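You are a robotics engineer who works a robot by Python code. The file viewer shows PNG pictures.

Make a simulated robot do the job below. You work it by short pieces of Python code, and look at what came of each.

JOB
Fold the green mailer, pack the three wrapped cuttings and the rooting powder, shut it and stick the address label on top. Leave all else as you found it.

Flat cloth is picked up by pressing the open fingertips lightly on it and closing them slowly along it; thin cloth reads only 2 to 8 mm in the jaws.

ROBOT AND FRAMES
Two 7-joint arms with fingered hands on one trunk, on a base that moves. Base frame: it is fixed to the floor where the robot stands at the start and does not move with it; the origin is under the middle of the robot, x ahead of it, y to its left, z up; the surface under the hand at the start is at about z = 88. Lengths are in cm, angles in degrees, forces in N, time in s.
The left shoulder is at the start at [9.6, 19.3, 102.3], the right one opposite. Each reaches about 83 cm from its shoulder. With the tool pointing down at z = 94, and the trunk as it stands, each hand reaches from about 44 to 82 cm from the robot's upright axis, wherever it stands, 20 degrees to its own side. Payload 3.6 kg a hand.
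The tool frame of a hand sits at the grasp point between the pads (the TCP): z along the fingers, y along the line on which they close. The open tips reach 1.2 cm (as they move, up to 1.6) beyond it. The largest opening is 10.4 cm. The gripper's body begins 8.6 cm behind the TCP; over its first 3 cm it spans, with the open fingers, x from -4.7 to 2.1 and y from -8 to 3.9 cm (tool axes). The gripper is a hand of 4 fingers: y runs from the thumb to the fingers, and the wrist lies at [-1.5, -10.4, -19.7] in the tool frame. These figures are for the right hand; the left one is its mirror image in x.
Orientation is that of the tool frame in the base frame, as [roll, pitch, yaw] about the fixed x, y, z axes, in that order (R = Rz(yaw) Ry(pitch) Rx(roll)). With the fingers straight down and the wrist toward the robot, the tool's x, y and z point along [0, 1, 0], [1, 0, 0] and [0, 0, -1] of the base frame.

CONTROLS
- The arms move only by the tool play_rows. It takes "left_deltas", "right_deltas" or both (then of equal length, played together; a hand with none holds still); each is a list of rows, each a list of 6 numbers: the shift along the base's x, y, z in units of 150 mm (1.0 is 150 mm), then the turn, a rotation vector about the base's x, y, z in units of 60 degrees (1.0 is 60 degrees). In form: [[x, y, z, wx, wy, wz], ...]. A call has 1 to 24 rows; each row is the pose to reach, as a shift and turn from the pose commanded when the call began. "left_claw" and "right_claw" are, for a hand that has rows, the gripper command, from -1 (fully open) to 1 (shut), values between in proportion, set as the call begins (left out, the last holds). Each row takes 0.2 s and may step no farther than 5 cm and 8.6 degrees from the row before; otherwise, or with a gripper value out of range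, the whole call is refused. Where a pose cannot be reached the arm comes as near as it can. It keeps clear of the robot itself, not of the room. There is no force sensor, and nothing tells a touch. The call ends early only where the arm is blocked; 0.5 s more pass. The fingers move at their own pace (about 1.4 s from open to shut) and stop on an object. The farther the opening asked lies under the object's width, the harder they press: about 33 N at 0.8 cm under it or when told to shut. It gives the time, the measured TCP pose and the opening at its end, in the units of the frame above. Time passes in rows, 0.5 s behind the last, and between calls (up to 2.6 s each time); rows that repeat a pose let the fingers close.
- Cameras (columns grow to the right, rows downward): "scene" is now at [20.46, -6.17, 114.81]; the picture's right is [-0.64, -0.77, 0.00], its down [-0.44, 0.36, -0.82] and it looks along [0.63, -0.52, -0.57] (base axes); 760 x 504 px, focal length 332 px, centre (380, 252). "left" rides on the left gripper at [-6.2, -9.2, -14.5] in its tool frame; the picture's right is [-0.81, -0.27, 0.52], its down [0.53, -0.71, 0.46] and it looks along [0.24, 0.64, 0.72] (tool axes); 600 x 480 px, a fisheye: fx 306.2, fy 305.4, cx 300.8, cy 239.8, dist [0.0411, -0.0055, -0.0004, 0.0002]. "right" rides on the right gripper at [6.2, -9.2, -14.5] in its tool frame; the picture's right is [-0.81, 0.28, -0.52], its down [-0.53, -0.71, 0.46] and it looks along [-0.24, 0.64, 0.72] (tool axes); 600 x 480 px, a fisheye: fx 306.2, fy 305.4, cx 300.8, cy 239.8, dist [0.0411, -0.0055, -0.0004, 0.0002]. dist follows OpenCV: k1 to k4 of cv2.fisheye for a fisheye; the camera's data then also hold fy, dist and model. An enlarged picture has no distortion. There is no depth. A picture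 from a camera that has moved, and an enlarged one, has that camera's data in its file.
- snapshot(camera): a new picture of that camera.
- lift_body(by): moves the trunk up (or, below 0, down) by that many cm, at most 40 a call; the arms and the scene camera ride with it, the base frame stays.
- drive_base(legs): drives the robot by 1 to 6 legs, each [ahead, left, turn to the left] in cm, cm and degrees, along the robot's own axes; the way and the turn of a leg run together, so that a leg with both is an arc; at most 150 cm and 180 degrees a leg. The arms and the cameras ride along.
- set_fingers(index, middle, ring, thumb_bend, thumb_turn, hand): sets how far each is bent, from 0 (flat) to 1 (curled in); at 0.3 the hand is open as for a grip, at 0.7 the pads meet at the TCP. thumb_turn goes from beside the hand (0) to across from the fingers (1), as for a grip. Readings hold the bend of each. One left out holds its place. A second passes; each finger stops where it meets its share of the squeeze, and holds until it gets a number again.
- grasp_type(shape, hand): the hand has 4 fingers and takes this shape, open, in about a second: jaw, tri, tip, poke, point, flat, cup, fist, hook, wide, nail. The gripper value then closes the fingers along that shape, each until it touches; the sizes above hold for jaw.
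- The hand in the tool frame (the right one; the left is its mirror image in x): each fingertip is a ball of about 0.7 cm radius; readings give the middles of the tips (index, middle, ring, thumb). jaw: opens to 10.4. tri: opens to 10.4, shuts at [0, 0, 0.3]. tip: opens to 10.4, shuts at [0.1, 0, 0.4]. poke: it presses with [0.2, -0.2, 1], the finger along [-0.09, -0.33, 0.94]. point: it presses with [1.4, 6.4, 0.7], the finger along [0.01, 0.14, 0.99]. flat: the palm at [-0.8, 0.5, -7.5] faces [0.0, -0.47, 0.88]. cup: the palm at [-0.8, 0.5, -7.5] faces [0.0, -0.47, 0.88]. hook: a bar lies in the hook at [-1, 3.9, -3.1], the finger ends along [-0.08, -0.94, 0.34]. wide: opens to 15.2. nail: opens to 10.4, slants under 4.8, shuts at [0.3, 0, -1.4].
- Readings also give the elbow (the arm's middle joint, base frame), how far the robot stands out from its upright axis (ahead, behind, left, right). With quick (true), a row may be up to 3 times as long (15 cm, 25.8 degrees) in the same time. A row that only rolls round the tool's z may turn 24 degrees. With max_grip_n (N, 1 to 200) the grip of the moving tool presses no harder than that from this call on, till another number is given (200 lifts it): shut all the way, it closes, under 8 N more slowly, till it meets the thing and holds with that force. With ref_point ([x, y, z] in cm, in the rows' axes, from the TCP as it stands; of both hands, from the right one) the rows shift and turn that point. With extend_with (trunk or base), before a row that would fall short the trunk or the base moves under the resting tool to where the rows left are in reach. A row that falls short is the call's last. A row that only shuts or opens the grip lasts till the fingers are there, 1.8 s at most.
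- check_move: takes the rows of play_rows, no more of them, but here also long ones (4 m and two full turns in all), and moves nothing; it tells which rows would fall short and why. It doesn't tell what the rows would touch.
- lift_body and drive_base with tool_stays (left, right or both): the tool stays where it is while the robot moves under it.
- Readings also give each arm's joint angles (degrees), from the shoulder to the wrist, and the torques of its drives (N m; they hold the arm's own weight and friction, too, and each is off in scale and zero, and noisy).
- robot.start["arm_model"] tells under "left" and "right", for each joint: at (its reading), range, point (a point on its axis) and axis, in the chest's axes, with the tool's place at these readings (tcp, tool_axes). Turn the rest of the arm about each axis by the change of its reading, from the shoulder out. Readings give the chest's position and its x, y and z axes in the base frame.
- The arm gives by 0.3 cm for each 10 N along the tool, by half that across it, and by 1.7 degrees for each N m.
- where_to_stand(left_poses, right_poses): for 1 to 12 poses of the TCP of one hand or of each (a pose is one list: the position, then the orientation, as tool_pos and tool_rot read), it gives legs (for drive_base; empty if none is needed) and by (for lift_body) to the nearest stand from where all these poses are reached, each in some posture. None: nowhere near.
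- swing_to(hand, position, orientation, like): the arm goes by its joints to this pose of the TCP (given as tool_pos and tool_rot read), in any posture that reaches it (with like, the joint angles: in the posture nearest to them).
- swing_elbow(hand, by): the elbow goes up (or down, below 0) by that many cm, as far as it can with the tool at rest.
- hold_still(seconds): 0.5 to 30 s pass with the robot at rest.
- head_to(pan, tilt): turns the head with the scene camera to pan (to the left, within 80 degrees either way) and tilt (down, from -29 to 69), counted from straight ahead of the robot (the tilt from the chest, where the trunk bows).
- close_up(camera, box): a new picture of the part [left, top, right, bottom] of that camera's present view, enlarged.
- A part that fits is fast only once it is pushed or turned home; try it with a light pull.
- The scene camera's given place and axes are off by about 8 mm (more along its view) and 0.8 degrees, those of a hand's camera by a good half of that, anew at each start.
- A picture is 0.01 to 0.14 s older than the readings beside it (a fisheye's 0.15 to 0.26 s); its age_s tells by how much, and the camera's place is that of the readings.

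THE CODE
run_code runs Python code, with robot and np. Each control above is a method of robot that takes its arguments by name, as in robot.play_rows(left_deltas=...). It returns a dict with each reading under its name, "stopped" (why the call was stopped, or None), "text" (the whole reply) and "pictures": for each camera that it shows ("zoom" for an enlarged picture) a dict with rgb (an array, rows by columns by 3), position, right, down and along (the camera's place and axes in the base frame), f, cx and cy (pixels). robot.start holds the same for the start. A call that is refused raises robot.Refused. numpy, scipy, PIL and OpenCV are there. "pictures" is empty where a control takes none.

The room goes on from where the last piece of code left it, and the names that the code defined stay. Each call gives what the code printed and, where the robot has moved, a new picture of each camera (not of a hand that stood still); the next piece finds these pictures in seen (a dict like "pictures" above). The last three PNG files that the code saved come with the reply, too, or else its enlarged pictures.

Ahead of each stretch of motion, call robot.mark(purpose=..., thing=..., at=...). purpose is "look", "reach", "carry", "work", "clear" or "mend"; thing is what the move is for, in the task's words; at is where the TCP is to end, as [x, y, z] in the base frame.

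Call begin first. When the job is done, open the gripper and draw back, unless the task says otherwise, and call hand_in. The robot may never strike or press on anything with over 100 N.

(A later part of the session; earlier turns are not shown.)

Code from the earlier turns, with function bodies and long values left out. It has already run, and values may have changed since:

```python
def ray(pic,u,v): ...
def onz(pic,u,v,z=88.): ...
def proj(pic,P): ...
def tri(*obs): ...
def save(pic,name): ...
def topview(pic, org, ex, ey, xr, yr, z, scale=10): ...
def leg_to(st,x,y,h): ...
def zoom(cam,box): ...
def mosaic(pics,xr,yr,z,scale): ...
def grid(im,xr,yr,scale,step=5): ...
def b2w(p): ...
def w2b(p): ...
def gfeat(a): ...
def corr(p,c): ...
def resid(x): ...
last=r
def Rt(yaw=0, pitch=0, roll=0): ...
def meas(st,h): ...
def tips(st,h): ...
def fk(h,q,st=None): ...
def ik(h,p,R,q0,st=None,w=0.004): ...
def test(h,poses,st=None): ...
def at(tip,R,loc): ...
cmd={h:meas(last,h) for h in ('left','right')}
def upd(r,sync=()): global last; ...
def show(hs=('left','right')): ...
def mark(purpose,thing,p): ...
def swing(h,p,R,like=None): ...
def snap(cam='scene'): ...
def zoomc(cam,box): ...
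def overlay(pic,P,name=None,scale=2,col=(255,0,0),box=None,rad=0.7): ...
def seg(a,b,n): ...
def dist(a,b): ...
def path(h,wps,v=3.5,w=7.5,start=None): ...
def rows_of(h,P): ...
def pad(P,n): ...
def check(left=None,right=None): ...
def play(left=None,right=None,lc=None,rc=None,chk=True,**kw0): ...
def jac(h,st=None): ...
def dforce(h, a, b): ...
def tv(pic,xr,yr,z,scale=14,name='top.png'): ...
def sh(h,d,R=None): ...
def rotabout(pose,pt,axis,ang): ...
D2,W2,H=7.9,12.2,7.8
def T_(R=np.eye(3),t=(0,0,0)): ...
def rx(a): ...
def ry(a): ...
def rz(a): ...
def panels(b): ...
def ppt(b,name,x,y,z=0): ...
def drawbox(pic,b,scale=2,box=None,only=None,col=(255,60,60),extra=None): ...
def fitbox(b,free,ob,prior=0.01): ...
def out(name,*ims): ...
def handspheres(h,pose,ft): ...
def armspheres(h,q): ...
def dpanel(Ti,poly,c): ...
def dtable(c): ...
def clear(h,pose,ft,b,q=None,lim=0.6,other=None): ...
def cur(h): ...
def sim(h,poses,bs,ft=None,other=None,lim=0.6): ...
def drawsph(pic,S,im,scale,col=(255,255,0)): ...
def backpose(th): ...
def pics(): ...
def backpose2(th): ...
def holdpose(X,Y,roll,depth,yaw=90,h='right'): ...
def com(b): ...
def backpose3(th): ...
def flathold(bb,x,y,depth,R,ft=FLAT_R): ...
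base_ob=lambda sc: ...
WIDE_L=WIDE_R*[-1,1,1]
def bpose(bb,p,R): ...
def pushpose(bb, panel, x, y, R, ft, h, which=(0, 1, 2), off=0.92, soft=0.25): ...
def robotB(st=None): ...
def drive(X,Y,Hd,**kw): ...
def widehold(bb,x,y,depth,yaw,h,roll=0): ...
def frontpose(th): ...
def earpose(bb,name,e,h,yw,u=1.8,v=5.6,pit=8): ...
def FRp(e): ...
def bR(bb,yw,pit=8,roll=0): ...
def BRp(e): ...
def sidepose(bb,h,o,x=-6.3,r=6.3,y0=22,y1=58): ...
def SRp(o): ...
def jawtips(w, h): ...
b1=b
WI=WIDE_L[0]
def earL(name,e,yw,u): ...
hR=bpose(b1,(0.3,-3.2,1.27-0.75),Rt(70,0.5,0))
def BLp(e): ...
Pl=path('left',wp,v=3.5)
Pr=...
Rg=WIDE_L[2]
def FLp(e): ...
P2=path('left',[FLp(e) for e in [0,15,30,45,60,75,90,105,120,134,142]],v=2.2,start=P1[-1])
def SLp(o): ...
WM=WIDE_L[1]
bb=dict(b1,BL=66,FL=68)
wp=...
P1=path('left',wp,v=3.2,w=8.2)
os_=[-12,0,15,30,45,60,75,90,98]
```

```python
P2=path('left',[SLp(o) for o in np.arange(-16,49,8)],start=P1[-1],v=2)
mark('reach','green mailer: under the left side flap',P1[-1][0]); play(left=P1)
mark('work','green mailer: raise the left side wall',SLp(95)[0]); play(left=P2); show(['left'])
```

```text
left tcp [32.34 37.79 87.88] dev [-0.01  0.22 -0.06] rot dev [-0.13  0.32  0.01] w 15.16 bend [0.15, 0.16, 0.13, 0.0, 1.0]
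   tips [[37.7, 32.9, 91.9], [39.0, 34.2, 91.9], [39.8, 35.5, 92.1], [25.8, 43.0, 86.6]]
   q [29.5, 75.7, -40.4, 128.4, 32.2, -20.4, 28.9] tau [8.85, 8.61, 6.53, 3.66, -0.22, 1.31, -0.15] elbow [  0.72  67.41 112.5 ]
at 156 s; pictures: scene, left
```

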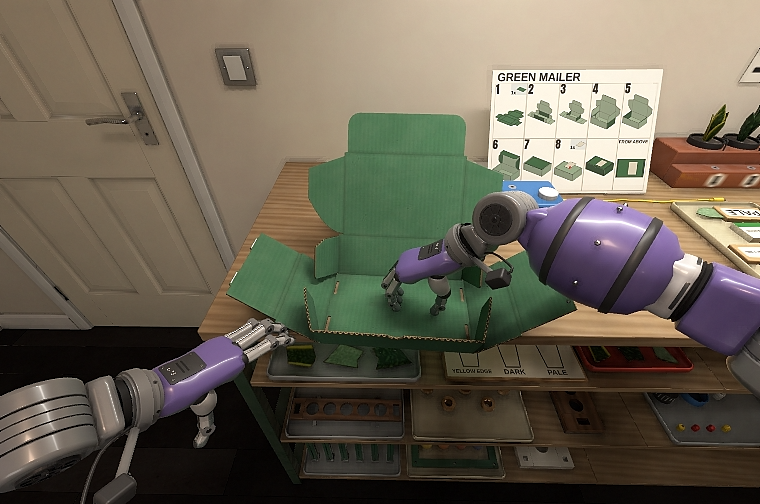

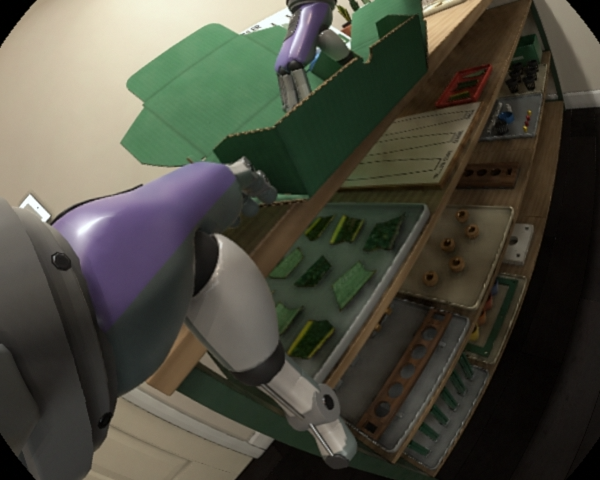

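```python
sc,Lp,Rp=pics()
ob=[(sc,'base',4.1,11.75,(337,288)),(sc,'base',-4.1,11.75,(328,323)),(sc,'base',4.1,-11.75,(461,295)),(sc,'base',-4.1,-11.75,(467,331)),(sc,'IL',7.35,7.65,(261,235)),(sc,'IL',-7.35,7.65,(226,293)),(sc,'IR',-7.35,-7.65,(577,309)),
(sc,'F',-H,12,(310,330)),(sc,'F',-H,-12,(485,343)),(sc,'FR',-6.05,-7.4,(492,297)),(sc,'FL',-6.05,7.4,(305,288)),(sc,'BL',6.05,7.4,(316,246)),(sc,'BL',.3,7.4,(315,278)),
(sc,'DL',12.3,6.9,(309,168)),(sc,'tuck',7.3,0,(408,114)),(sc,'lid',15.35,11.2,(346,153)),(sc,'lid',15.35,-11.2,(467,157)),(sc,'lid',0,11.2,(341,234)),(Lp,'base',-D2,W2,(309,194)),(Lp,'F',-H,12,(277,125)),(Lp,'DL',12.3,6.9,(121,143))]
b=fitbox(dict(b1,yaw=-4,OL=45,FL=75,BL=70),['x','y','yaw','F','B','OL','FL','BL','OR','FR'],ob); b1=b
out('a.png',drawbox(sc,b,3,(200,100,620,400)),drawbox(Lp,b,1))
Ti=np.linalg.inv(panels(b)['OL'][0]); print([(Ti@np.r_[t,1])[:3] for t in tips(last,'left')])
Ti=np.linalg.inv(panels(b)['base'][0]); print([(Ti@np.r_[t,1])[:3] for t in tips(last,'right')])
```

```text
{'x': 47.17, 'y': 16.36, 'yaw': -3.72, 'F': 66.99, 'B': 56.0, 'OL': 36.58, 'FL': 70.54, 'BL': 67.26, 'OR': 43.15, 'FR': 74.72} res [0.7 0.4 1.6 1.4 1.6 1.6 0.  1.  0.6 0.2 0.7 0.4 0.3 1.  0.4 0.2 0.6 2.8 2.7 2.6 2.8]
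[array([-10.48,   5.18,   0.77]), array([-9.3 ,  6.22, -0.09]), array([-8.64,  7.49, -0.69]), array([-23.08,   9.43,  -9.05])]
[array([-0.71,  0.13,  0.92]), array([ 0.99, -0.13,  0.94]), array([ 2.79, -0.32,  1.26]), array([-0.89, -6.32,  1.16])]
at 156 s; pictures: a.png
```

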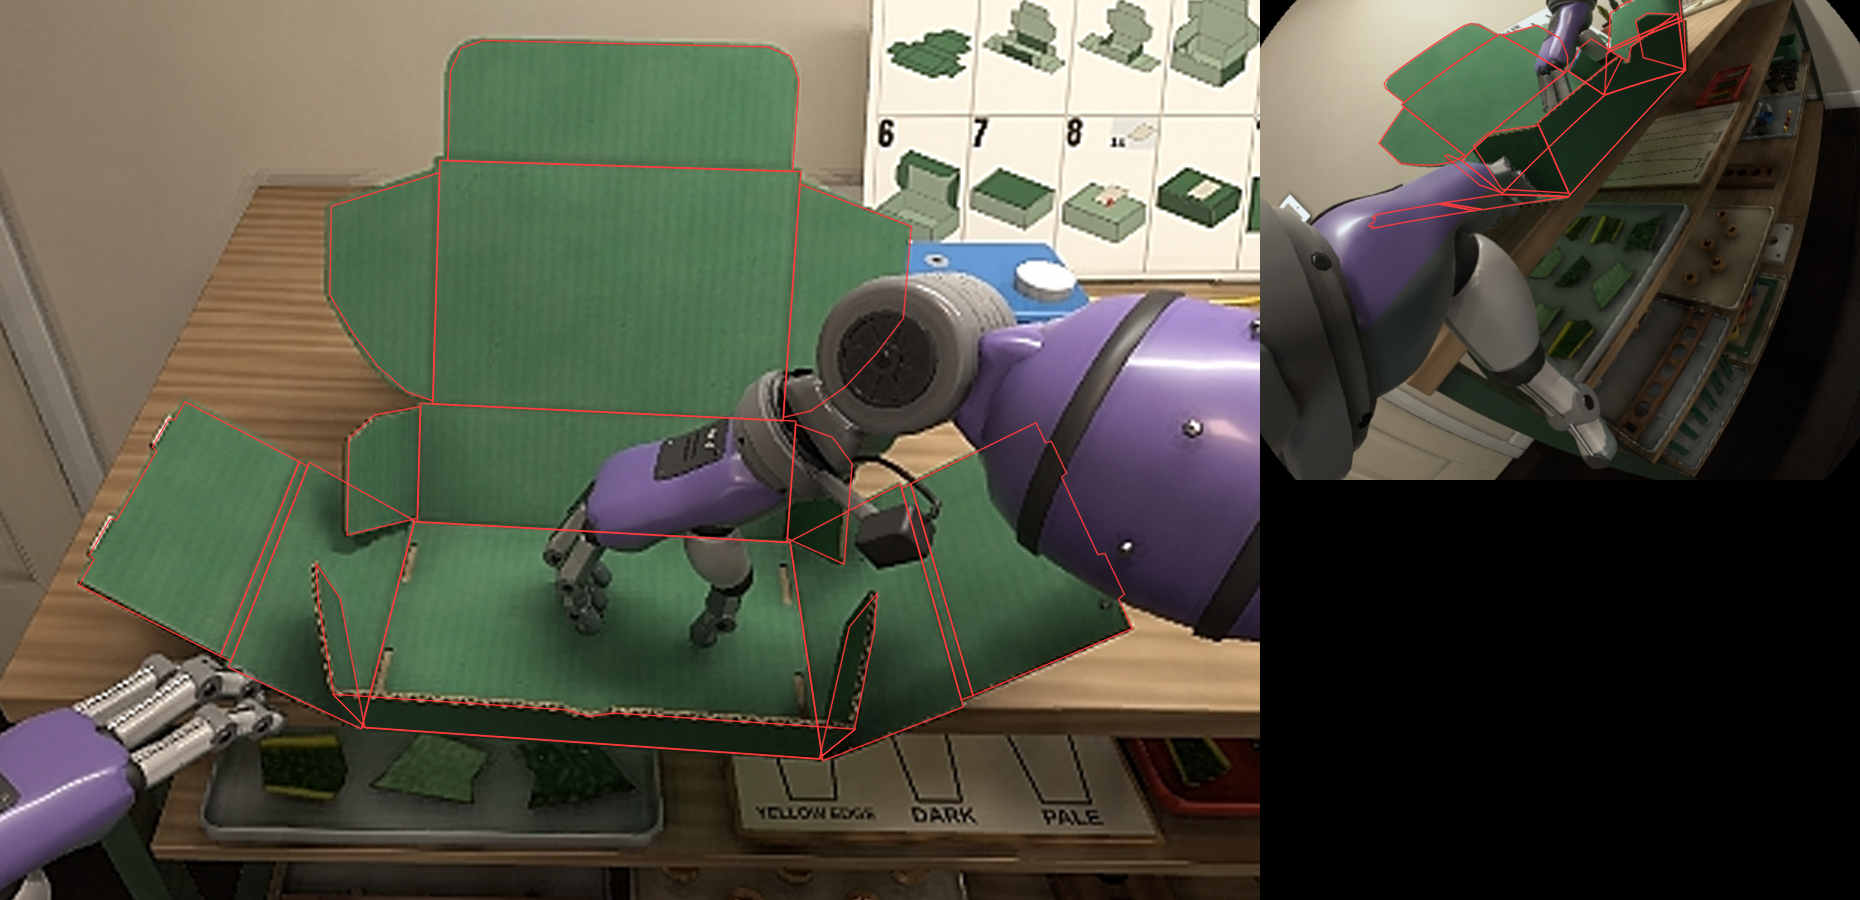

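```python
def contactpose(bb,panel,x,y,R,ft,h,also=()):
    P=pushpose(bb,panel,x,y,R,ft,h,soft=0.5); PN=panels(bb); n=PN[panel][0][:3,2]
    for it in range(12):
        S=[s for s in handspheres(h,P,ft) if s[0][0]=='f' and s[0]!='flange' or s[0]=='palm']
        # densify along the fingers
        D=[]
        for k in range(3):
            for j in range(4):
                a,c=S[5*k+j],S[5*k+j+1]
                for t in (0,.33,.66): D.append((a[1]*(1-t)+c[1]*t,a[2]*(1-t)+c[2]*t))
            D.append(S[5*k+4][1:])
        pen=0
        for nm in (panel,)+tuple(also):
            T,poly=PN[nm]; Ti=np.linalg.inv(T)
            for c,r in D:
                d,zz=dpanel(Ti,poly,c); pen=max(pen,r-d if zz<-0.1 or d>r else r+0.2)
        if pen<0.04: break
        P=(P[0]-n*min(pen,0.5),R)
    return P
def wopen(o): return np.interp(o,[45,85],[15.1,15.1])
def OLp(o,w=15.1):
    pit=np.interp(o,[20,60,95],[27,20,0])
    return contactpose(dict(b1,OL=o),'IL',-0.3,4.6,bR(b1,-88,pit),jawtips(w,'left'),'left')
bb=dict(b1,OL=21)
WM=WIDE_L[1]
wp=[sh('left',[-1.2,1.5,-0.8]),at(ppt(b1,'base',-10,27,3.6),bR(b1,-60,22),WM),at(ppt(b1,'base',-5,30.3,3.0),bR(b1,-78,25),WM),at(ppt(b1,'base',-0.3,29.5,2.2),bR(b1,-88,27),WM),OLp(16)]
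P1=path('left',wp,v=3.2,w=8.2); sim('left',P1,[bb]*len(P1),ft=WIDE_L,lim=0.8)
os_=[16,25,35,50,62,75,90,98]
sim('left',[OLp(o) for o in os_],[dict(b1,OL=o,FL=max(70,min(o+15,90)),BL=max(67,min(o+15,90))) for o in os_],ft=WIDE_L,other=cur('right'))
```

```text
0 [31.2 39.1 87.1] e0.0 [ 22  79 -36 128  27 -16  33] []
1 [32.1 41.8 87.2] e0.0 [ 15  79 -26 121  91 -13 -33] []
2 [33.  44.5 87.3] e0.0 [  8  68  -7 112 109 -33 -59] []
3 [33.8 47.2 87.4] e0.0 [ 13  61  -2 102 113 -51 -70] []
4 [34.7 49.9 87.5] e0.0 [ 22  57  -2  91 113 -66 -77] []
5 [37.2 51.1 87.2] e0.0 [ 36  53  -8  77 112 -78 -84] []
6 [39.6 52.3 86.9] e0.0 [ 51  50 -18  61 113 -87 -93] []
7 [42.  53.6 86.5] e0.0 [  70   45  -33   35  115  -96 -107] []
8 [44.9 53.1 86. ] e1.7 [  84   35  -41   11  110 -102 -119] []
9 [47.8 52.6 85.5] e4.3 [  85   33  -43   11  109 -101 -121] []
10 [47.7 50.6 84.8] e3.7 [  84   31  -42   11  109 -100 -121] ['TABLE:f1_100 1.0']
11 [47.5 48.6 84.1] e3.1 [  84   30  -42   11  109  -99 -120] ['TABLE:f1_100 0.3']
0 [47.5 48.6 84.1] e3.1 [ 87  31 -77  11 -38  96  58] ['IL:f1_50 0.0out', 'TABLE:f1_100 0.3']
1 [47.5 48.2 86.7] e2.1 [ 89  31 -78  11 -37  98  60] ['IL:f1_75 0.2out']
2 [47.5 47.3 89.4] e0.8 [ 93  31 -81  11 -37 100  63] ['IL:f1_75 0.0out']
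3 [47.4 45.2 92.9] e0.0 [ 96  40 -85  35 -34  89  74] ['IL:f1_75 0.0out']
4 [47.3 43.  95.2] e0.0 [100  45 -87  49 -36  82  81] ['IL:f1_75 0.0out']
5 [47.2 40.7 97.5] e0.0 [105  47 -90  62 -43  76  93] ['IL:f0_100 0.0out']
6 [47.  37.7 99.4] e0.0 [111  45 -92  71 -52  73 105] ['IL:f0_100 0.1out']
7 [46.9 36.  99.9] e0.0 [112  44 -92  73 -56  72 110] ['IL:f0_100 0.1out']
at 156 s; pictures: none, as the robot has not moved
```

```python
def OLp(o,w=15.1):
    pit=np.interp(o,[20,60,95],[23,17,0]); yw=np.interp(o,[25,75],[-62,-88]); xx=np.interp(o,[25,70],[-2.2,-0.3])
    return contactpose(dict(b1,OL=o),'IL',xx,4.9,bR(b1,yw,pit),jawtips(w,'left'),'left')
wp=[sh('left',[-1.2,1.5,-0.8]),at(ppt(b1,'base',-10,26,3.4),bR(b1,-55,22),WM),at(ppt(b1,'base',-6,29.6,2.8),bR(b1,-62,23),WM),at(ppt(b1,'base',-3.2,28.5,2.0),bR(b1,-62,23),WM),OLp(18)]
P1=path('left',wp,v=3.2,w=8.2); sim('left',P1,[bb]*len(P1),ft=WIDE_L,lim=0.8)
P2=path('left',[OLp(o) for o in (25,32,40,48,56,64,72,80,88,95,99)],start=P1[-1],v=2.5)
mark('mend','green mailer: get under the left flap at its tip',P1[-1][0]); 
if check(left=P1+P2):
    play(left=P1); mark('work','green mailer: raise the left side wall',P2[-1][0]); play(left=P2); show()
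```

```text
0 [31.2 39.1 87.1] e0.0 [ 22  79 -36 128  27 -16  33] []
1 [31.9 41.4 87.2] e0.0 [ 36  83 -50 122  76  -6 -15] []
2 [32.7 43.8 87.2] e0.0 [  8  74 -12 115 110 -24 -57] []
3 [33.4 46.1 87.3] e0.0 [  9  65  -4 107 114 -41 -67] []
4 [34.2 48.5 87.3] e0.0 [ 15  59  -1  98 114 -56 -73] []
5 [36.7 50.4 86.9] e0.0 [ 27  54  -4  86 112 -67 -78] []
6 [39.1 52.3 86.6] e0.0 [ 39  51  -8  73 110 -76 -84] []
7 [41.9 51.  85.8] e0.0 [ 46  47 -12  67 107 -77 -85] []
8 [43.1 48.5 84.7] e0.0 [ 47  44 -14  67 105 -74 -84] ['TABLE:f1_100 0.5']
left tcp [ 46.95  35.69 100.06] dev [ 0.04 -0.04 -0.07] rot dev [ 0.1  -0.1   0.12] w 15.16 bend [0.14, 0.16, 0.12, 0.0, 1.0]
   tips [[46.1, 27.4, 101.5], [47.9, 27.3, 101.4], [49.5, 27.2, 101.9], [47.3, 44.0, 101.5]]
   q [85.2, 33.6, -40.6, 73.1, 90.6, -95.7, -61.8] tau [18.22, 2.32, 5.54, 3.02, 0.62, 0.24, -0.19] elbow [ 22.44  53.88 110.81]
right tcp [46.2  13.2  89.51] dev [ 0.24 -0.21  0.77] rot dev [-0.44 -0.1  -0.2 ] w 4.9 bend [0.53, 0.52, 0.51, 0.51, 1.0]
   tips [[46.3, 16.3, 89.1], [48.0, 15.8, 89.3], [49.7, 15.7, 89.5], [45.5, 9.8, 89.3]]
   q [87.6, 35.8, -73.1, 84.3, 89.8, -57.3, -35.9] tau [9.43, 0.34, 2.09, 0.73, -0.25, -0.12, -0.06] elbow [ 23.63 -16.42 110.7 ]
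at 162 s; pictures: scene, left
```

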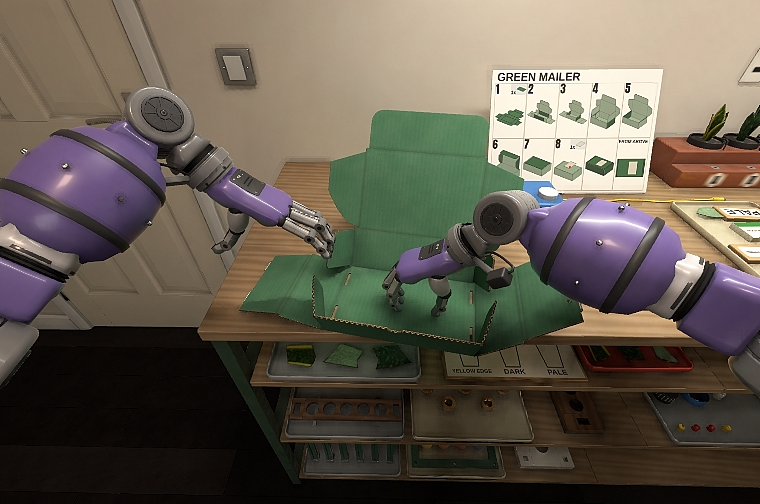

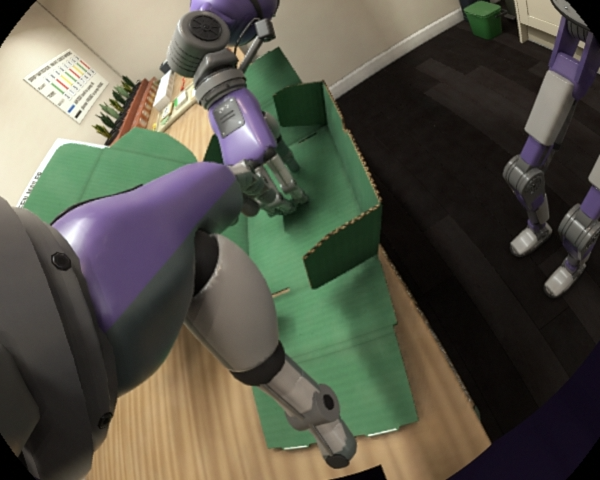

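```python
sc,Lp,Rp=pics()
z=zoomc('scene',[225,220,400,345])
ob=[(sc,'base',4.1,11.75,(349,280)),(sc,'base',-4.1,11.75,(335,312)),(sc,'base',4.1,-11.75,(469,298)),(sc,'base',-4.1,-11.75,(466,333)),(sc,'IL',7.35,7.65,(275,256)),(sc,'IL',-7.35,7.65,(240,309)),(sc,'IR',-7.35,-7.65,(583,321)),
(sc,'F',-H,12,(315,316)),(sc,'F',-H,-12,(479,345)),(sc,'FR',-6.05,-7.4,(497,300)),(sc,'FL',-6.05,7.4,(315,275)),(sc,'BL',.3,7.4,(327,268)),
(sc,'DL',12.3,6.9,(329,162)),(sc,'tuck',7.3,0,(432,113)),(sc,'lid',15.35,11.2,(367,148)),(sc,'lid',15.35,-11.2,(487,157)),(sc,'lid',0,11.2,(357,226)),(Lp,'IL',-7.35,7.65,(417,423)),(Lp,'IL',7.35,7.65,(269,449)),(Lp,'F',-H,12,(381,205)),(Lp,'FL',-.3,7.4,(314,288)),(Lp,'FL',-6.05,7.4,(304,257)),(Lp,'OL',-8,7.85,(397,323))]
b=fitbox(dict(b1,yaw=-13,OL=10),['x','y','yaw','F','B','OL','FL','BL','OR','FR'],ob); b1=b
out('a.png',drawbox(sc,b,3,(200,100,620,400)),drawbox(Lp,b,1))
print(ppt(b,'IL',-7.35,7.65),ppt(b,'IL',7.35,7.65))
```

```text
{'x': 48.11, 'y': 15.16, 'yaw': -10.87, 'F': 66.86, 'B': 57.07, 'OL': 0.51, 'FL': 70.02, 'BL': 67.48, 'OR': 42.6, 'FR': 74.64} res [2.  0.9 2.7 5.6 0.3 1.9 0.4 1.3 3.7 0.7 1.6 0.2 2.5 1.9 0.1 1.  2.6 0.8 1.5 3.1 3.3 0.6 6.5]
[46.23 44.34 88.36] [60.66 41.56 88.36]
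at 162 s; pictures: a.png
```

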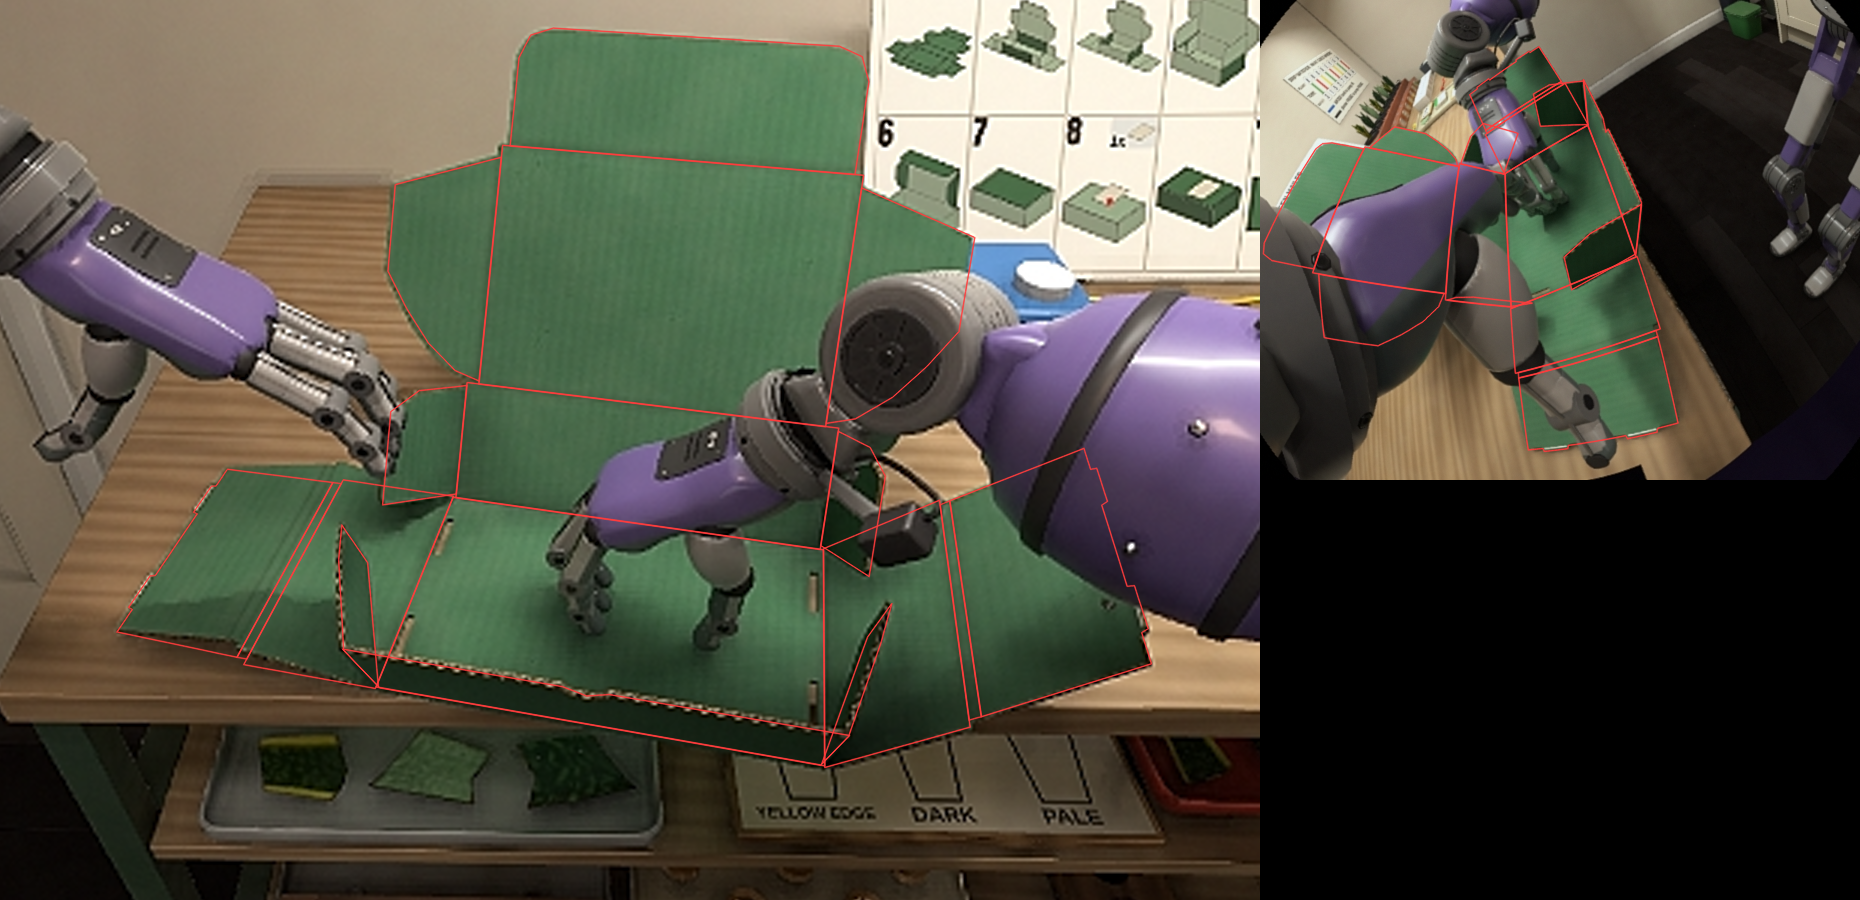

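```python
piv=np.array([47.2,13.2,88.2])
Rk=bR(b1,-12,-8); tipk=ppt(b1,'IL',7.45+1.3,3.6,0); tipk[2]=88.33
hook=at(tipk,Rk,WM)
P1=path('left',[(hook[0]+[0,0.5,3.5],Rk),hook+(1.2,)],v=3.5,w=8.2)
sim('left',P1,[b1]*len(P1),ft=WIDE_L,lim=0.5)
P2=[rotabout(hook,piv,[0,0,1],a) for a in np.arange(2,22.1,2)]
sim('left',P2[-1:],[None],ft=WIDE_L)
mark('mend','green mailer: turn the left flap back over the edge',P2[-1][0])
play(left=P1,right=seg(cmd['right'],sh('right',[0.15,-0.1,0.45]),len(P1)))
play(left=P2); show()
```

```text
0 [47.6 36.2 99.2] e0.0 [ 89  39 -52  75  96 -86 -56] []
1 [48.3 36.7 98.3] e0.0 [ 90  41 -57  76  96 -79 -49] []
2 [49.  37.2 97.3] e0.0 [ 91  43 -60  78  94 -74 -42] []
3 [49.7 37.6 96.4] e0.0 [ 91  44 -62  79  91 -70 -34] []
4 [50.4 38.1 95.4] e0.0 [ 91  44 -64  79  87 -67 -26] []
5 [51.1 38.6 94.5] e0.0 [ 91  44 -65  80  83 -65 -17] []
6 [51.7 39.1 93.5] e0.0 [ 91  44 -67  80  78 -63  -8] []
7 [52.4 39.5 92.6] e0.0 [ 91  43 -68  80  73 -62   1] []
8 [53.1 40.  91.7] e0.0 [ 91  42 -69  79  68 -62  10] []
9 [53.1 39.8 90.5] e0.0 [ 90  42 -70  78  67 -61  10] []
10 [53.1 39.7 89.3] e0.0 [ 89  41 -70  77  67 -60  10] ['TABLE:f1_100 0.8']
11 [53.1 39.5 88.2] e0.0 [ 88  41 -71  76  66 -59  10] ['IL:f0_100 0.1in', 'TABLE:f1_100 -0.4']
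0 [42.8 39.8 88.2] e0.0 [ 53  40 -32 109  34 -86  35] ['TABLE:f1_100 -0.4']
left tcp [43.04 39.9  88.44] dev [0.2  0.09 0.28] rot dev [-0.12 -1.3   0.18] w 15.2 bend [0.14, 0.16, 0.12, 0.0, 1.0]
   tips [[51.4, 39.2, 88.9], [51.5, 40.9, 88.7], [51.6, 42.6, 89.2], [34.9, 40.1, 90.9]]
   q [59.3, 46.2, -42.7, 109.3, 37.8, -79.9, 42.1] tau [9.68, 4.19, 3.66, 2.94, 0.62, -0.62, -0.24] elbow [ 12.61  59.59 104.6 ]
right tcp [46.23 13.27 89.38] dev [ 0.12 -0.05  0.19] rot dev [-0.17  0.14 -0.09] w 4.91 bend [0.52, 0.52, 0.51, 0.5, 1.0]
   tips [[46.3, 16.4, 89.0], [48.0, 16.0, 89.1], [49.7, 15.8, 89.4], [45.4, 10.1, 89.1]]
   q [87.2, 35.9, -72.8, 84.1, 90.3, -57.2, -36.5] tau [14.18, 1.21, 5.96, 1.44, -0.2, 0.53, -0.09] elbow [ 23.87 -16.37 110.74]
at 168 s; pictures: scene, left
```

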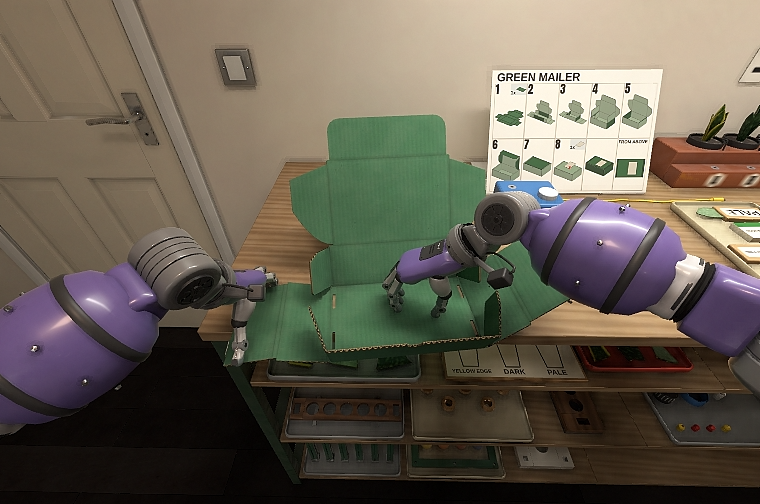

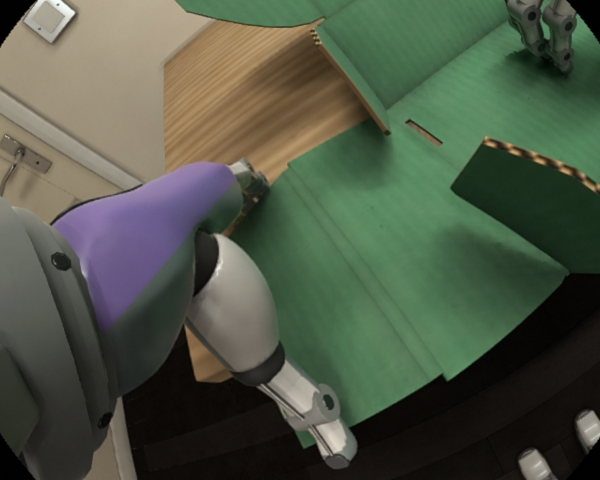

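```python
sc,Lp,Rp=pics()
ob=[(sc,'base',4.1,11.75,(333,301)),(sc,'base',-4.1,11.75,(333,339)),(sc,'base',4.1,-11.75,(460,294)),(sc,'base',-4.1,-11.75,(473,330)),(sc,'IL',-7.35,7.65,(222,365)),(sc,'OL',-8,7.85,(275,360)),
(sc,'F',-H,12,(326,350)),(sc,'F',-H,-12,(500,338)),(sc,'FR',-6.05,-7.4,(498,292)),(sc,'FL',-6.05,7.4,(309,309)),(sc,'BL',.3,7.4,(313,295)),(sc,'BL',6.05,7.4,(310,262)),
(sc,'DL',12.3,6.9,(290,181)),(sc,'tuck',7.3,0,(386,116)),(sc,'lid',15.35,11.2,(327,161)),(sc,'lid',15.35,-11.2,(447,155)),(sc,'lid',0,11.2,(330,243)),(Lp,'base',4.1,11.75,(424,131)),(Lp,'OL',8,7.85,(288,164)),(Lp,'FL',-.3,7.4,(452,189)),(Lp,'OL',-8,7.85,(447,380))]
b=fitbox(dict(b1,yaw=7,x=46,OL=0),['x','y','yaw','F','B','OL','FL','BL','FR'],ob); b1=b
print(ppt(b,'IL',-7.35,7.65),ppt(b,'OL',-8,7.85))
def OLp(o,w=15.1):
    pit=np.interp(o,[0,25,60,95],[40,33,17,0]); yw=np.interp(o,[0,30,75],[-48,-60,-88]); xx=np.interp(o,[10,55],[-4.6,-0.3])
    if o<0: return (OLp(0)[0]+[0,0,o*0.2],OLp(0)[1])
    return contactpose(dict(b1,OL=o),'IL',xx,np.interp(o,[10,50],[3.0,4.9]),bR(b1,yw,pit),jawtips(w,'left'),'left')
st=OLp(-4); Rs=st[1]; tp=st[0]+Rs@WM; print('start tip',tp)
ex_b=rz(b1['yaw'])@[1,0,0]; ey_b=rz(b1['yaw'])@[0,1,0]
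wp=[sh('left',[-1,1,3]),at(ppt(b1,'base',-2,27,4.5),bR(b1,-30,8),WM),at(ppt(b1,'base',-9.6,27.5,1.8),bR(b1,-44,32),WM),at(ppt(b1,'base',-9.4,27,tp[2]-88.2),Rs,WM),st]
P1=path('left',wp,v=3.3,w=8.2); sim('left',P1,[dict(b1,OL=0)]*len(P1),ft=WIDE_L,lim=0.8)
os_=[0,8,16,25,35,50,62,75,90,98]
sim('left',[OLp(o) for o in os_],[dict(b1,OL=o,FL=max(70,min(o+15,90)),BL=max(67,min(o+15,90))) for o in os_],ft=WIDE_L,other=cur('right'))
```

```text
{'x': 45.77, 'y': 15.89, 'yaw': 6.4, 'F': 67.56, 'B': 56.34, 'OL': 12.42, 'FL': 71.02, 'BL': 68.88, 'FR': 73.25} res [ 0.8  1.6  1.8  1.6 11.3  0.9  2.9  0.7  0.1  2.3  0.2  0.6  1.   0.7  0.3  1.4  3.8  4.3  2.3  0.4  0.7]
[35.36 42.82 91.68] [35.61 34.74 89.91]
start tip [38.53 38.74 84.12]
0 [42.3 40.3 89.7] e0.0 [ 64  50 -47 111  42 -80  44] ['TABLE:f1_100 1.1']
1 [41.8 40.8 91.2] e0.0 [ 68  53 -51 113  45 -79  47] []
2 [39.6 41.8 90.9] e0.0 [ 64  61 -51 119  46 -70  45] []
3 [37.4 42.7 90.7] e0.0 [ 59  69 -52 124  45 -59  43] []
4 [35.2 43.7 90.5] e0.0 [ 54  78 -53 128  43 -46  42] []
5 [33.  44.6 90.3] e0.0 [ 50  86 -55 130  38 -33  42] []
6 [31.6 44.7 88.8] e0.0 [ 45  89 -58 129  17 -19  57] []
7 [30.2 44.9 87.4] e0.0 [ 44  91 -65 127 -38 -12 106] []
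8 [28.9 45.  86. ] e0.0 [ 39  90 -69 122 -92 -18 154] []
9 [27.5 45.1 84.5] e0.0 [  42   88  -77  117 -114  -28  170] []
10 [27.8 44.9 82.3] e0.0 [  66   83 -105  110 -117  -35  172] ['IL:f2_100 0.4in']
11 [28.2 44.6 80.1] e0.0 [  78   77 -122  103 -116  -44  172] []
12 [28.6 44.4 77.8] e0.0 [  82   70 -132   95 -113  -55  172] []
13 [31.1 43.  77.8] e0.0 [  83   67 -131   94 -110  -52  172] []
14 [33.7 41.5 77.8] e0.0 [  84   63 -130   93 -108  -50  172] []
0 [33.7 41.5 78.6] e0.0 [ 23  63 -46  95  22  27  23] ['IL:f1_50 0.0out']
1 [33.9 42.5 80.7] e0.0 [ 28  69 -50  97  19  27  30] ['IL:f1_50 0.0out']
2 [34.7 43.5 83. ] e0.0 [ 36  73 -55  98  12  27  41] ['IL:f0_50 -0.0out', 'TABLE:f2_100 1.0']
3 [35.8 44.1 85.7] e0.0 [ 46  76 -61  99   0  28  56] ['IL:f0_50 -0.0out']
4 [37.1 44.5 88.8] e0.0 [ 60  77 -67  99 -19  31  78] ['IL:f0_75 -0.0out']
5 [39.3 44.  93.1] e0.0 [ 77  74 -72  95 -41  44 100] ['IL:f0_75 0.0out']
6 [40.6 42.3 95.8] e0.0 [ 87  68 -74  93 -50  54 109] ['IL:f0_75 0.0out']
7 [41.5 40.  98.1] e0.0 [ 96  61 -77  90 -57  63 114] ['IL:f0_100 0.0out']
8 [41.9 36.9 99.8] e0.0 [104  57 -82  94 -64  64 127] ['IL:f0_100 0.1out']
9 [ 42.1  35.1 100.1] e0.0 [108  54 -86  95 -66  64 131] ['IL:f0_100 0.1out']
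at 168 s; pictures: none, as the robot has not moved
```

```python
def OLp(o,w=15.1):
    pit=np.interp(o,[0,25,60,95],[30,28,17,0]); yw=np.interp(o,[0,30,75],[-50,-60,-88]); xx=np.interp(o,[5,50],[-4.6,-0.3])
    if o<0: return (OLp(0)[0]+[0,0,o*0.2],OLp(0)[1])
    return contactpose(dict(b1,OL=o),'IL',xx,np.interp(o,[10,50],[3.6,4.9]),bR(b1,yw,pit),jawtips(w,'left'),'left')
st=OLp(-5); Rs=st[1]; tp=st[0]+Rs@WM; print('start tip',tp)
wp=[sh('left',[-1,1,3.5]),at(ppt(b1,'base',-2,28,5.5),bR(b1,-30,6),WM),at(ppt(b1,'base',-10.3,28,2.5),bR(b1,-48,26),WM),at(ppt(b1,'base',-10.2,27.8,tp[2]-88.2),Rs,WM),st]
P1=path('left',wp,v=3.3,w=8.2); sim('left',P1,[dict(b1,OL=5)]*len(P1),ft=WIDE_L,lim=0.8)
hR=bpose(b1,(0.8,-3.2,1.12-0.85),Rt(78,0.3,0))
Pr=path('right',[sh('right',[0,0,0.7])],v=1)+[(hR[0]+[0,0,1.3],hR[1])]*1
Pr=path('right',[sh('right',[0,0,0.7]),(hR[0]+[0,0,1.3],hR[1])],w=3)
Pr=pad(Pr,7); Pr+=path('right',[hR],v=0.5,start=Pr[-1])
mark('reach','green mailer: under the left side flap',st[0])
play(left=P1,right=Pr,rc=-1); show()
```

```text
start tip [38.43 39.34 83.32]
0 [42.3 40.3 89.9] e0.0 [ 64  50 -47 111  42 -80  45] ['IL:f1_100 0.1in', 'TABLE:f1_100 1.4']
1 [41.8 40.8 91.7] e0.0 [ 69  53 -51 113  46 -80  47] []
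2 [39.6 42.  91.6] e0.0 [ 65  62 -52 120  47 -71  45] []
3 [37.3 43.2 91.6] e0.0 [ 61  70 -52 125  48 -60  42] []
4 [35.1 44.5 91.6] e0.0 [ 57  79 -53 128  48 -48  39] []
5 [32.8 45.7 91.5] e0.0 [ 54  88 -55 130  47 -34  36] []
6 [31.2 45.8 90.1] e0.0 [ 50  92 -60 130  36 -19  41] []
7 [29.7 46.  88.7] e0.0 [ 60  94 -77 128   8  -7  62] []
8 [28.1 46.1 87.3] e0.0 [ 67  94 -91 124  72   8  -9] []
9 [26.5 46.2 85.9] e0.0 [ 59  93 -89 119  51  20   7] []
10 [26.7 46.2 83.3] e0.0 [ 55  89 -88 114  51  24   5] []
11 [26.9 46.1 80.7] e0.0 [ 51  84 -87 108  49  28   5] []
12 [27.1 46.  78.1] e0.0 [ 48  80 -86 102  46  31   5] []
13 [29.  45.  78.1] e0.0 [ 49  77 -84 101  45  28   7] []
14 [31. 44. 78.] e0.0 [ 50  75 -82 100  44  25  10] []
15 [32.9 43.  78. ] e0.0 [ 52  72 -81  98  42  23  12] []
left tcp [32.99 43.07 78.04] dev [ 0.04  0.1  -0.  ] rot dev [-0.01  0.28 -0.  ] w 15.21 bend [0.14, 0.16, 0.12, 0.0, 1.0]
   tips [[37.2, 38.2, 83.3], [38.5, 39.3, 83.3], [39.5, 40.7, 83.8], [27.3, 48.6, 75.2]]
   q [5.4, 35.6, 3.6, 98.3, 101.4, -43.4, -78.4] tau [3.95, 6.99, 4.44, 5.19, 0.7, 0.15, -0.15] elbow [-7.57 55.7  96.87]
right tcp [47.13 12.77 89.36] dev [ 0.2  -0.02  0.87] rot dev [ 1.54 -0.66 -0.19] w 9.75 bend [0.3, 0.3, 0.3, 0.35, 0.97]
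   tips [[47.1, 18.5, 89.2], [48.8, 18.5, 89.1], [50.5, 18.5, 89.5], [46.5, 6.8, 89.1]]
   q [86.8, 33.5, -70.3, 77.1, 96.5, -61.6, -51.0] tau [9.29, 0.76, 1.97, 0.9, -0.88, -0.14, 0.02] elbow [ 24.04 -15.25 110.28]
at 172 s; pictures: scene, right, left
```

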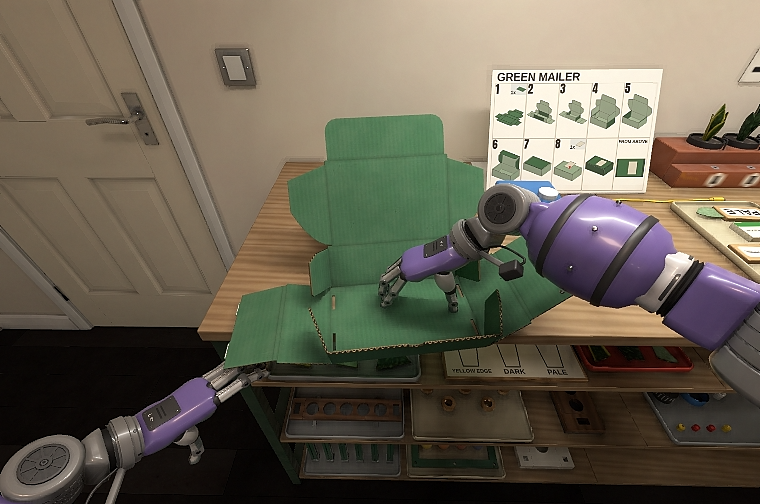

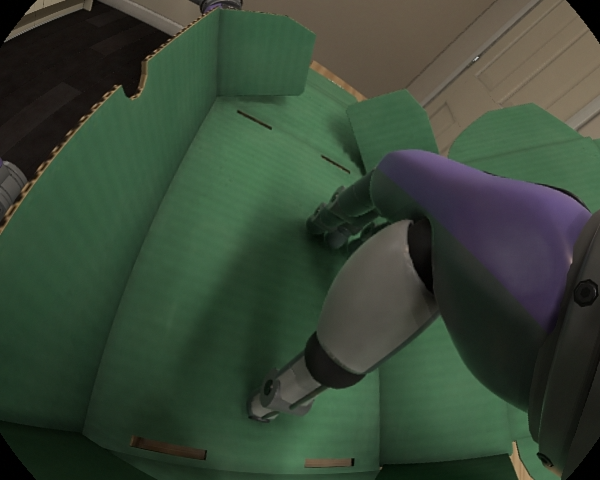

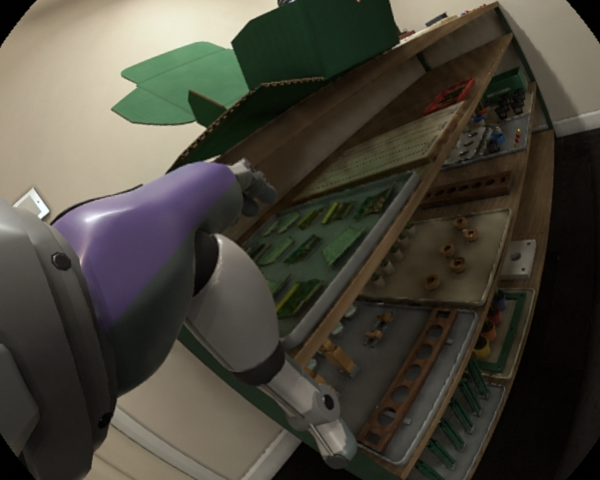

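```python
sc,Lp,Rp=pics()
zl=zoomc('left',[150,40,350,200]); zs_=zoomc('scene',[205,270,345,385])
out('a.png',drawbox(Lp,dict(b1,OL=0),3,(130,20,400,220)),drawbox(sc,dict(b1,OL=0),4,(190,250,370,400)))
out('b.png',zl['rgb'],zs_['rgb'])
```

```text
at 174 s; pictures: a.png, b.png
```

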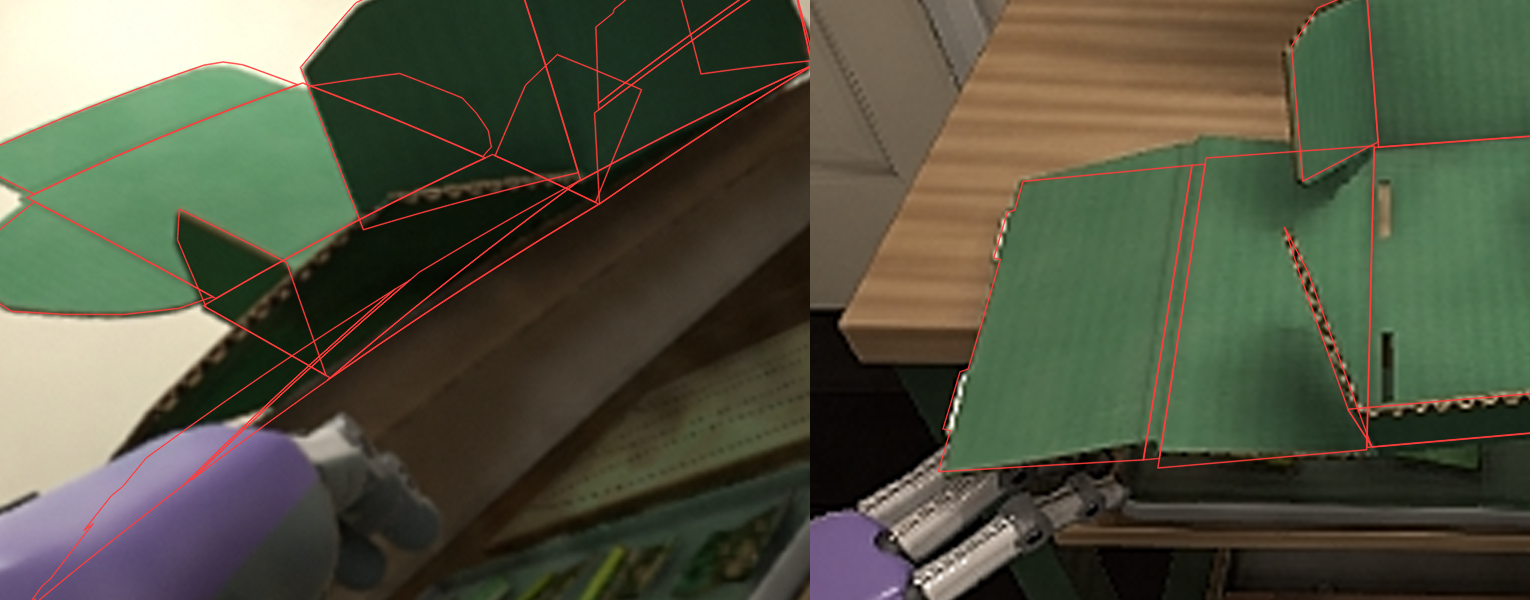

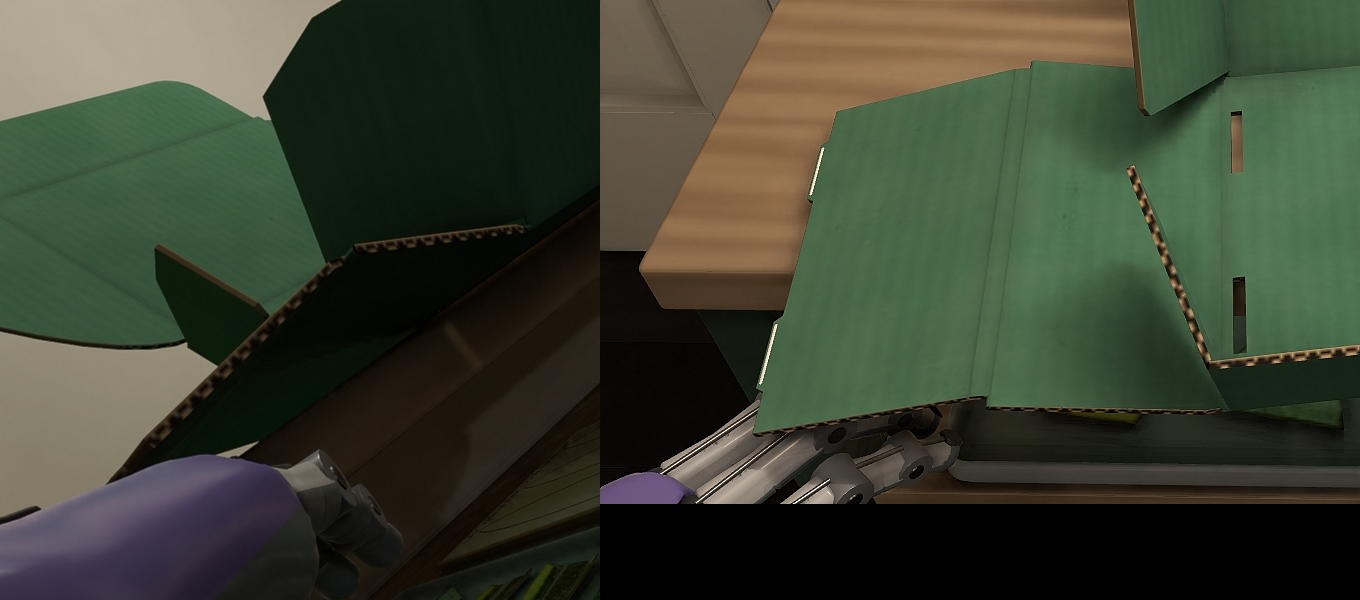

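```python
P2=path('left',[OLp(o) for o in (0,8,16,24,32,40,48,56)],v=2.2)
mark('work','green mailer: raise the left side wall',OLp(99)[0]); play(left=P2); show(['left'])
```

```text
left tcp [40.16 43.31 94.59] dev [-0.03 -0.01 -0.01] rot dev [0.11 0.15 0.18] w 15.17 bend [0.14, 0.16, 0.12, 0.0, 1.0]
   tips [[42.1, 36.2, 98.5], [43.8, 36.7, 98.4], [45.4, 37.4, 98.9], [37.3, 51.2, 93.4]]
   q [46.7, 51.5, -14.0, 93.8, 101.8, -74.3, -59.3] tau [11.54, 8.06, 6.04, 3.89, 0.9, 0.4, -0.09] elbow [  7.89  61.8  104.81]
at 178 s; pictures: scene, left
```

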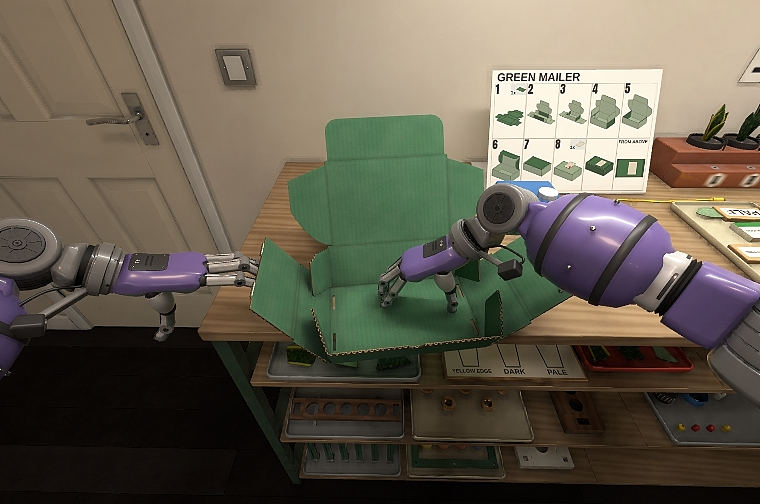

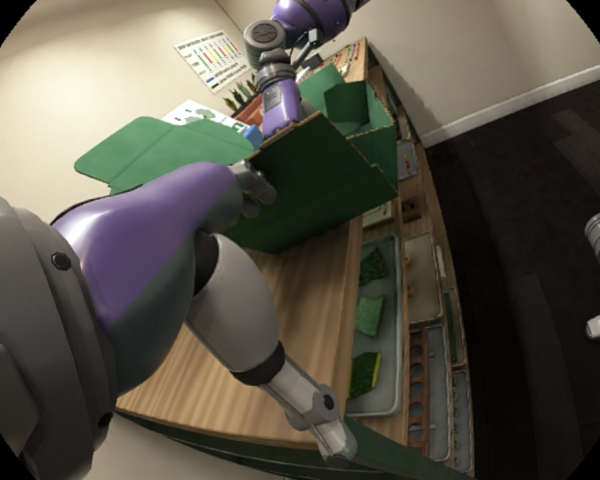

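```python
play(left=path('left',[OLp(o) for o in (64,72,80,88,95,101)],v=2.2)); show()
```

```text
left tcp [42.26 34.55 99.93] dev [ 0.09  0.1  -0.16] rot dev [-0.01  0.1   0.1 ] w 15.17 bend [0.15, 0.16, 0.13, 0.0, 1.0]
   tips [[42.9, 26.4, 101.3], [44.6, 26.5, 101.2], [46.3, 26.7, 101.7], [41.1, 42.8, 101.4]]
   q [74.5, 39.2, -33.8, 94.3, 86.7, -91.5, -42.9] tau [15.79, 2.17, 5.68, 3.53, 0.55, 0.49, -0.1] elbow [ 18.39  56.73 107.77]
right tcp [47.12 12.76 89.37] dev [ 0.19 -0.03  0.88] rot dev [ 1.14 -0.62 -0.1 ] w 9.41 bend [0.3, 0.3, 0.3, 0.38, 0.97]
   tips [[47.1, 18.5, 89.1], [48.8, 18.5, 89.1], [50.5, 18.5, 89.5], [46.5, 7.0, 89.1]]
   q [86.9, 33.4, -70.4, 76.9, 96.4, -61.7, -51.0] tau [9.87, -0.02, 1.75, 0.3, -0.85, -0.02, 0.01] elbow [ 24.31 -15.31 110.28]
at 182 s; pictures: scene, left
```

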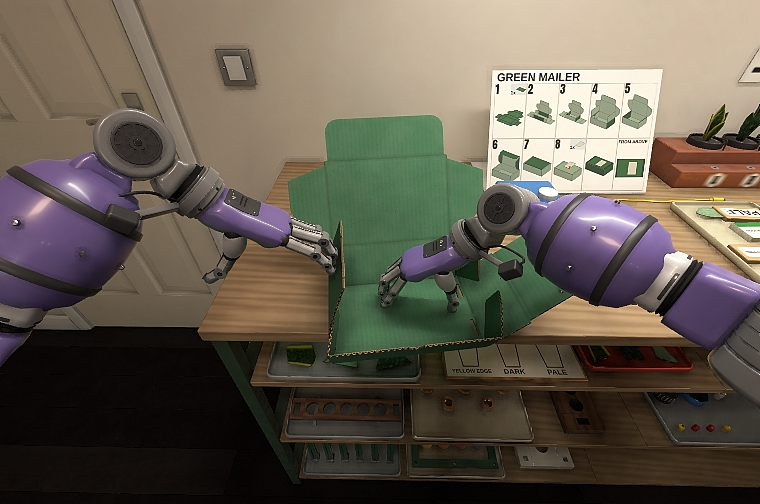

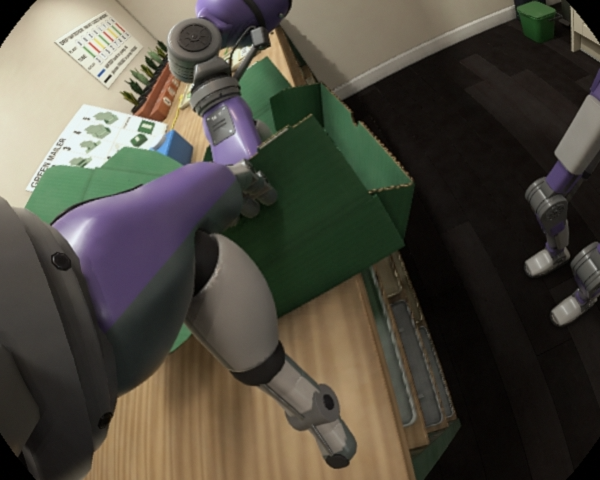

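```python
sc,Lp,Rp=pics()
zs_=zoomc('scene',[300,200,540,380])
out('b.png',zs_['rgb'],Rp['rgb'])
```

```text
at 184 s; pictures: b.png
```

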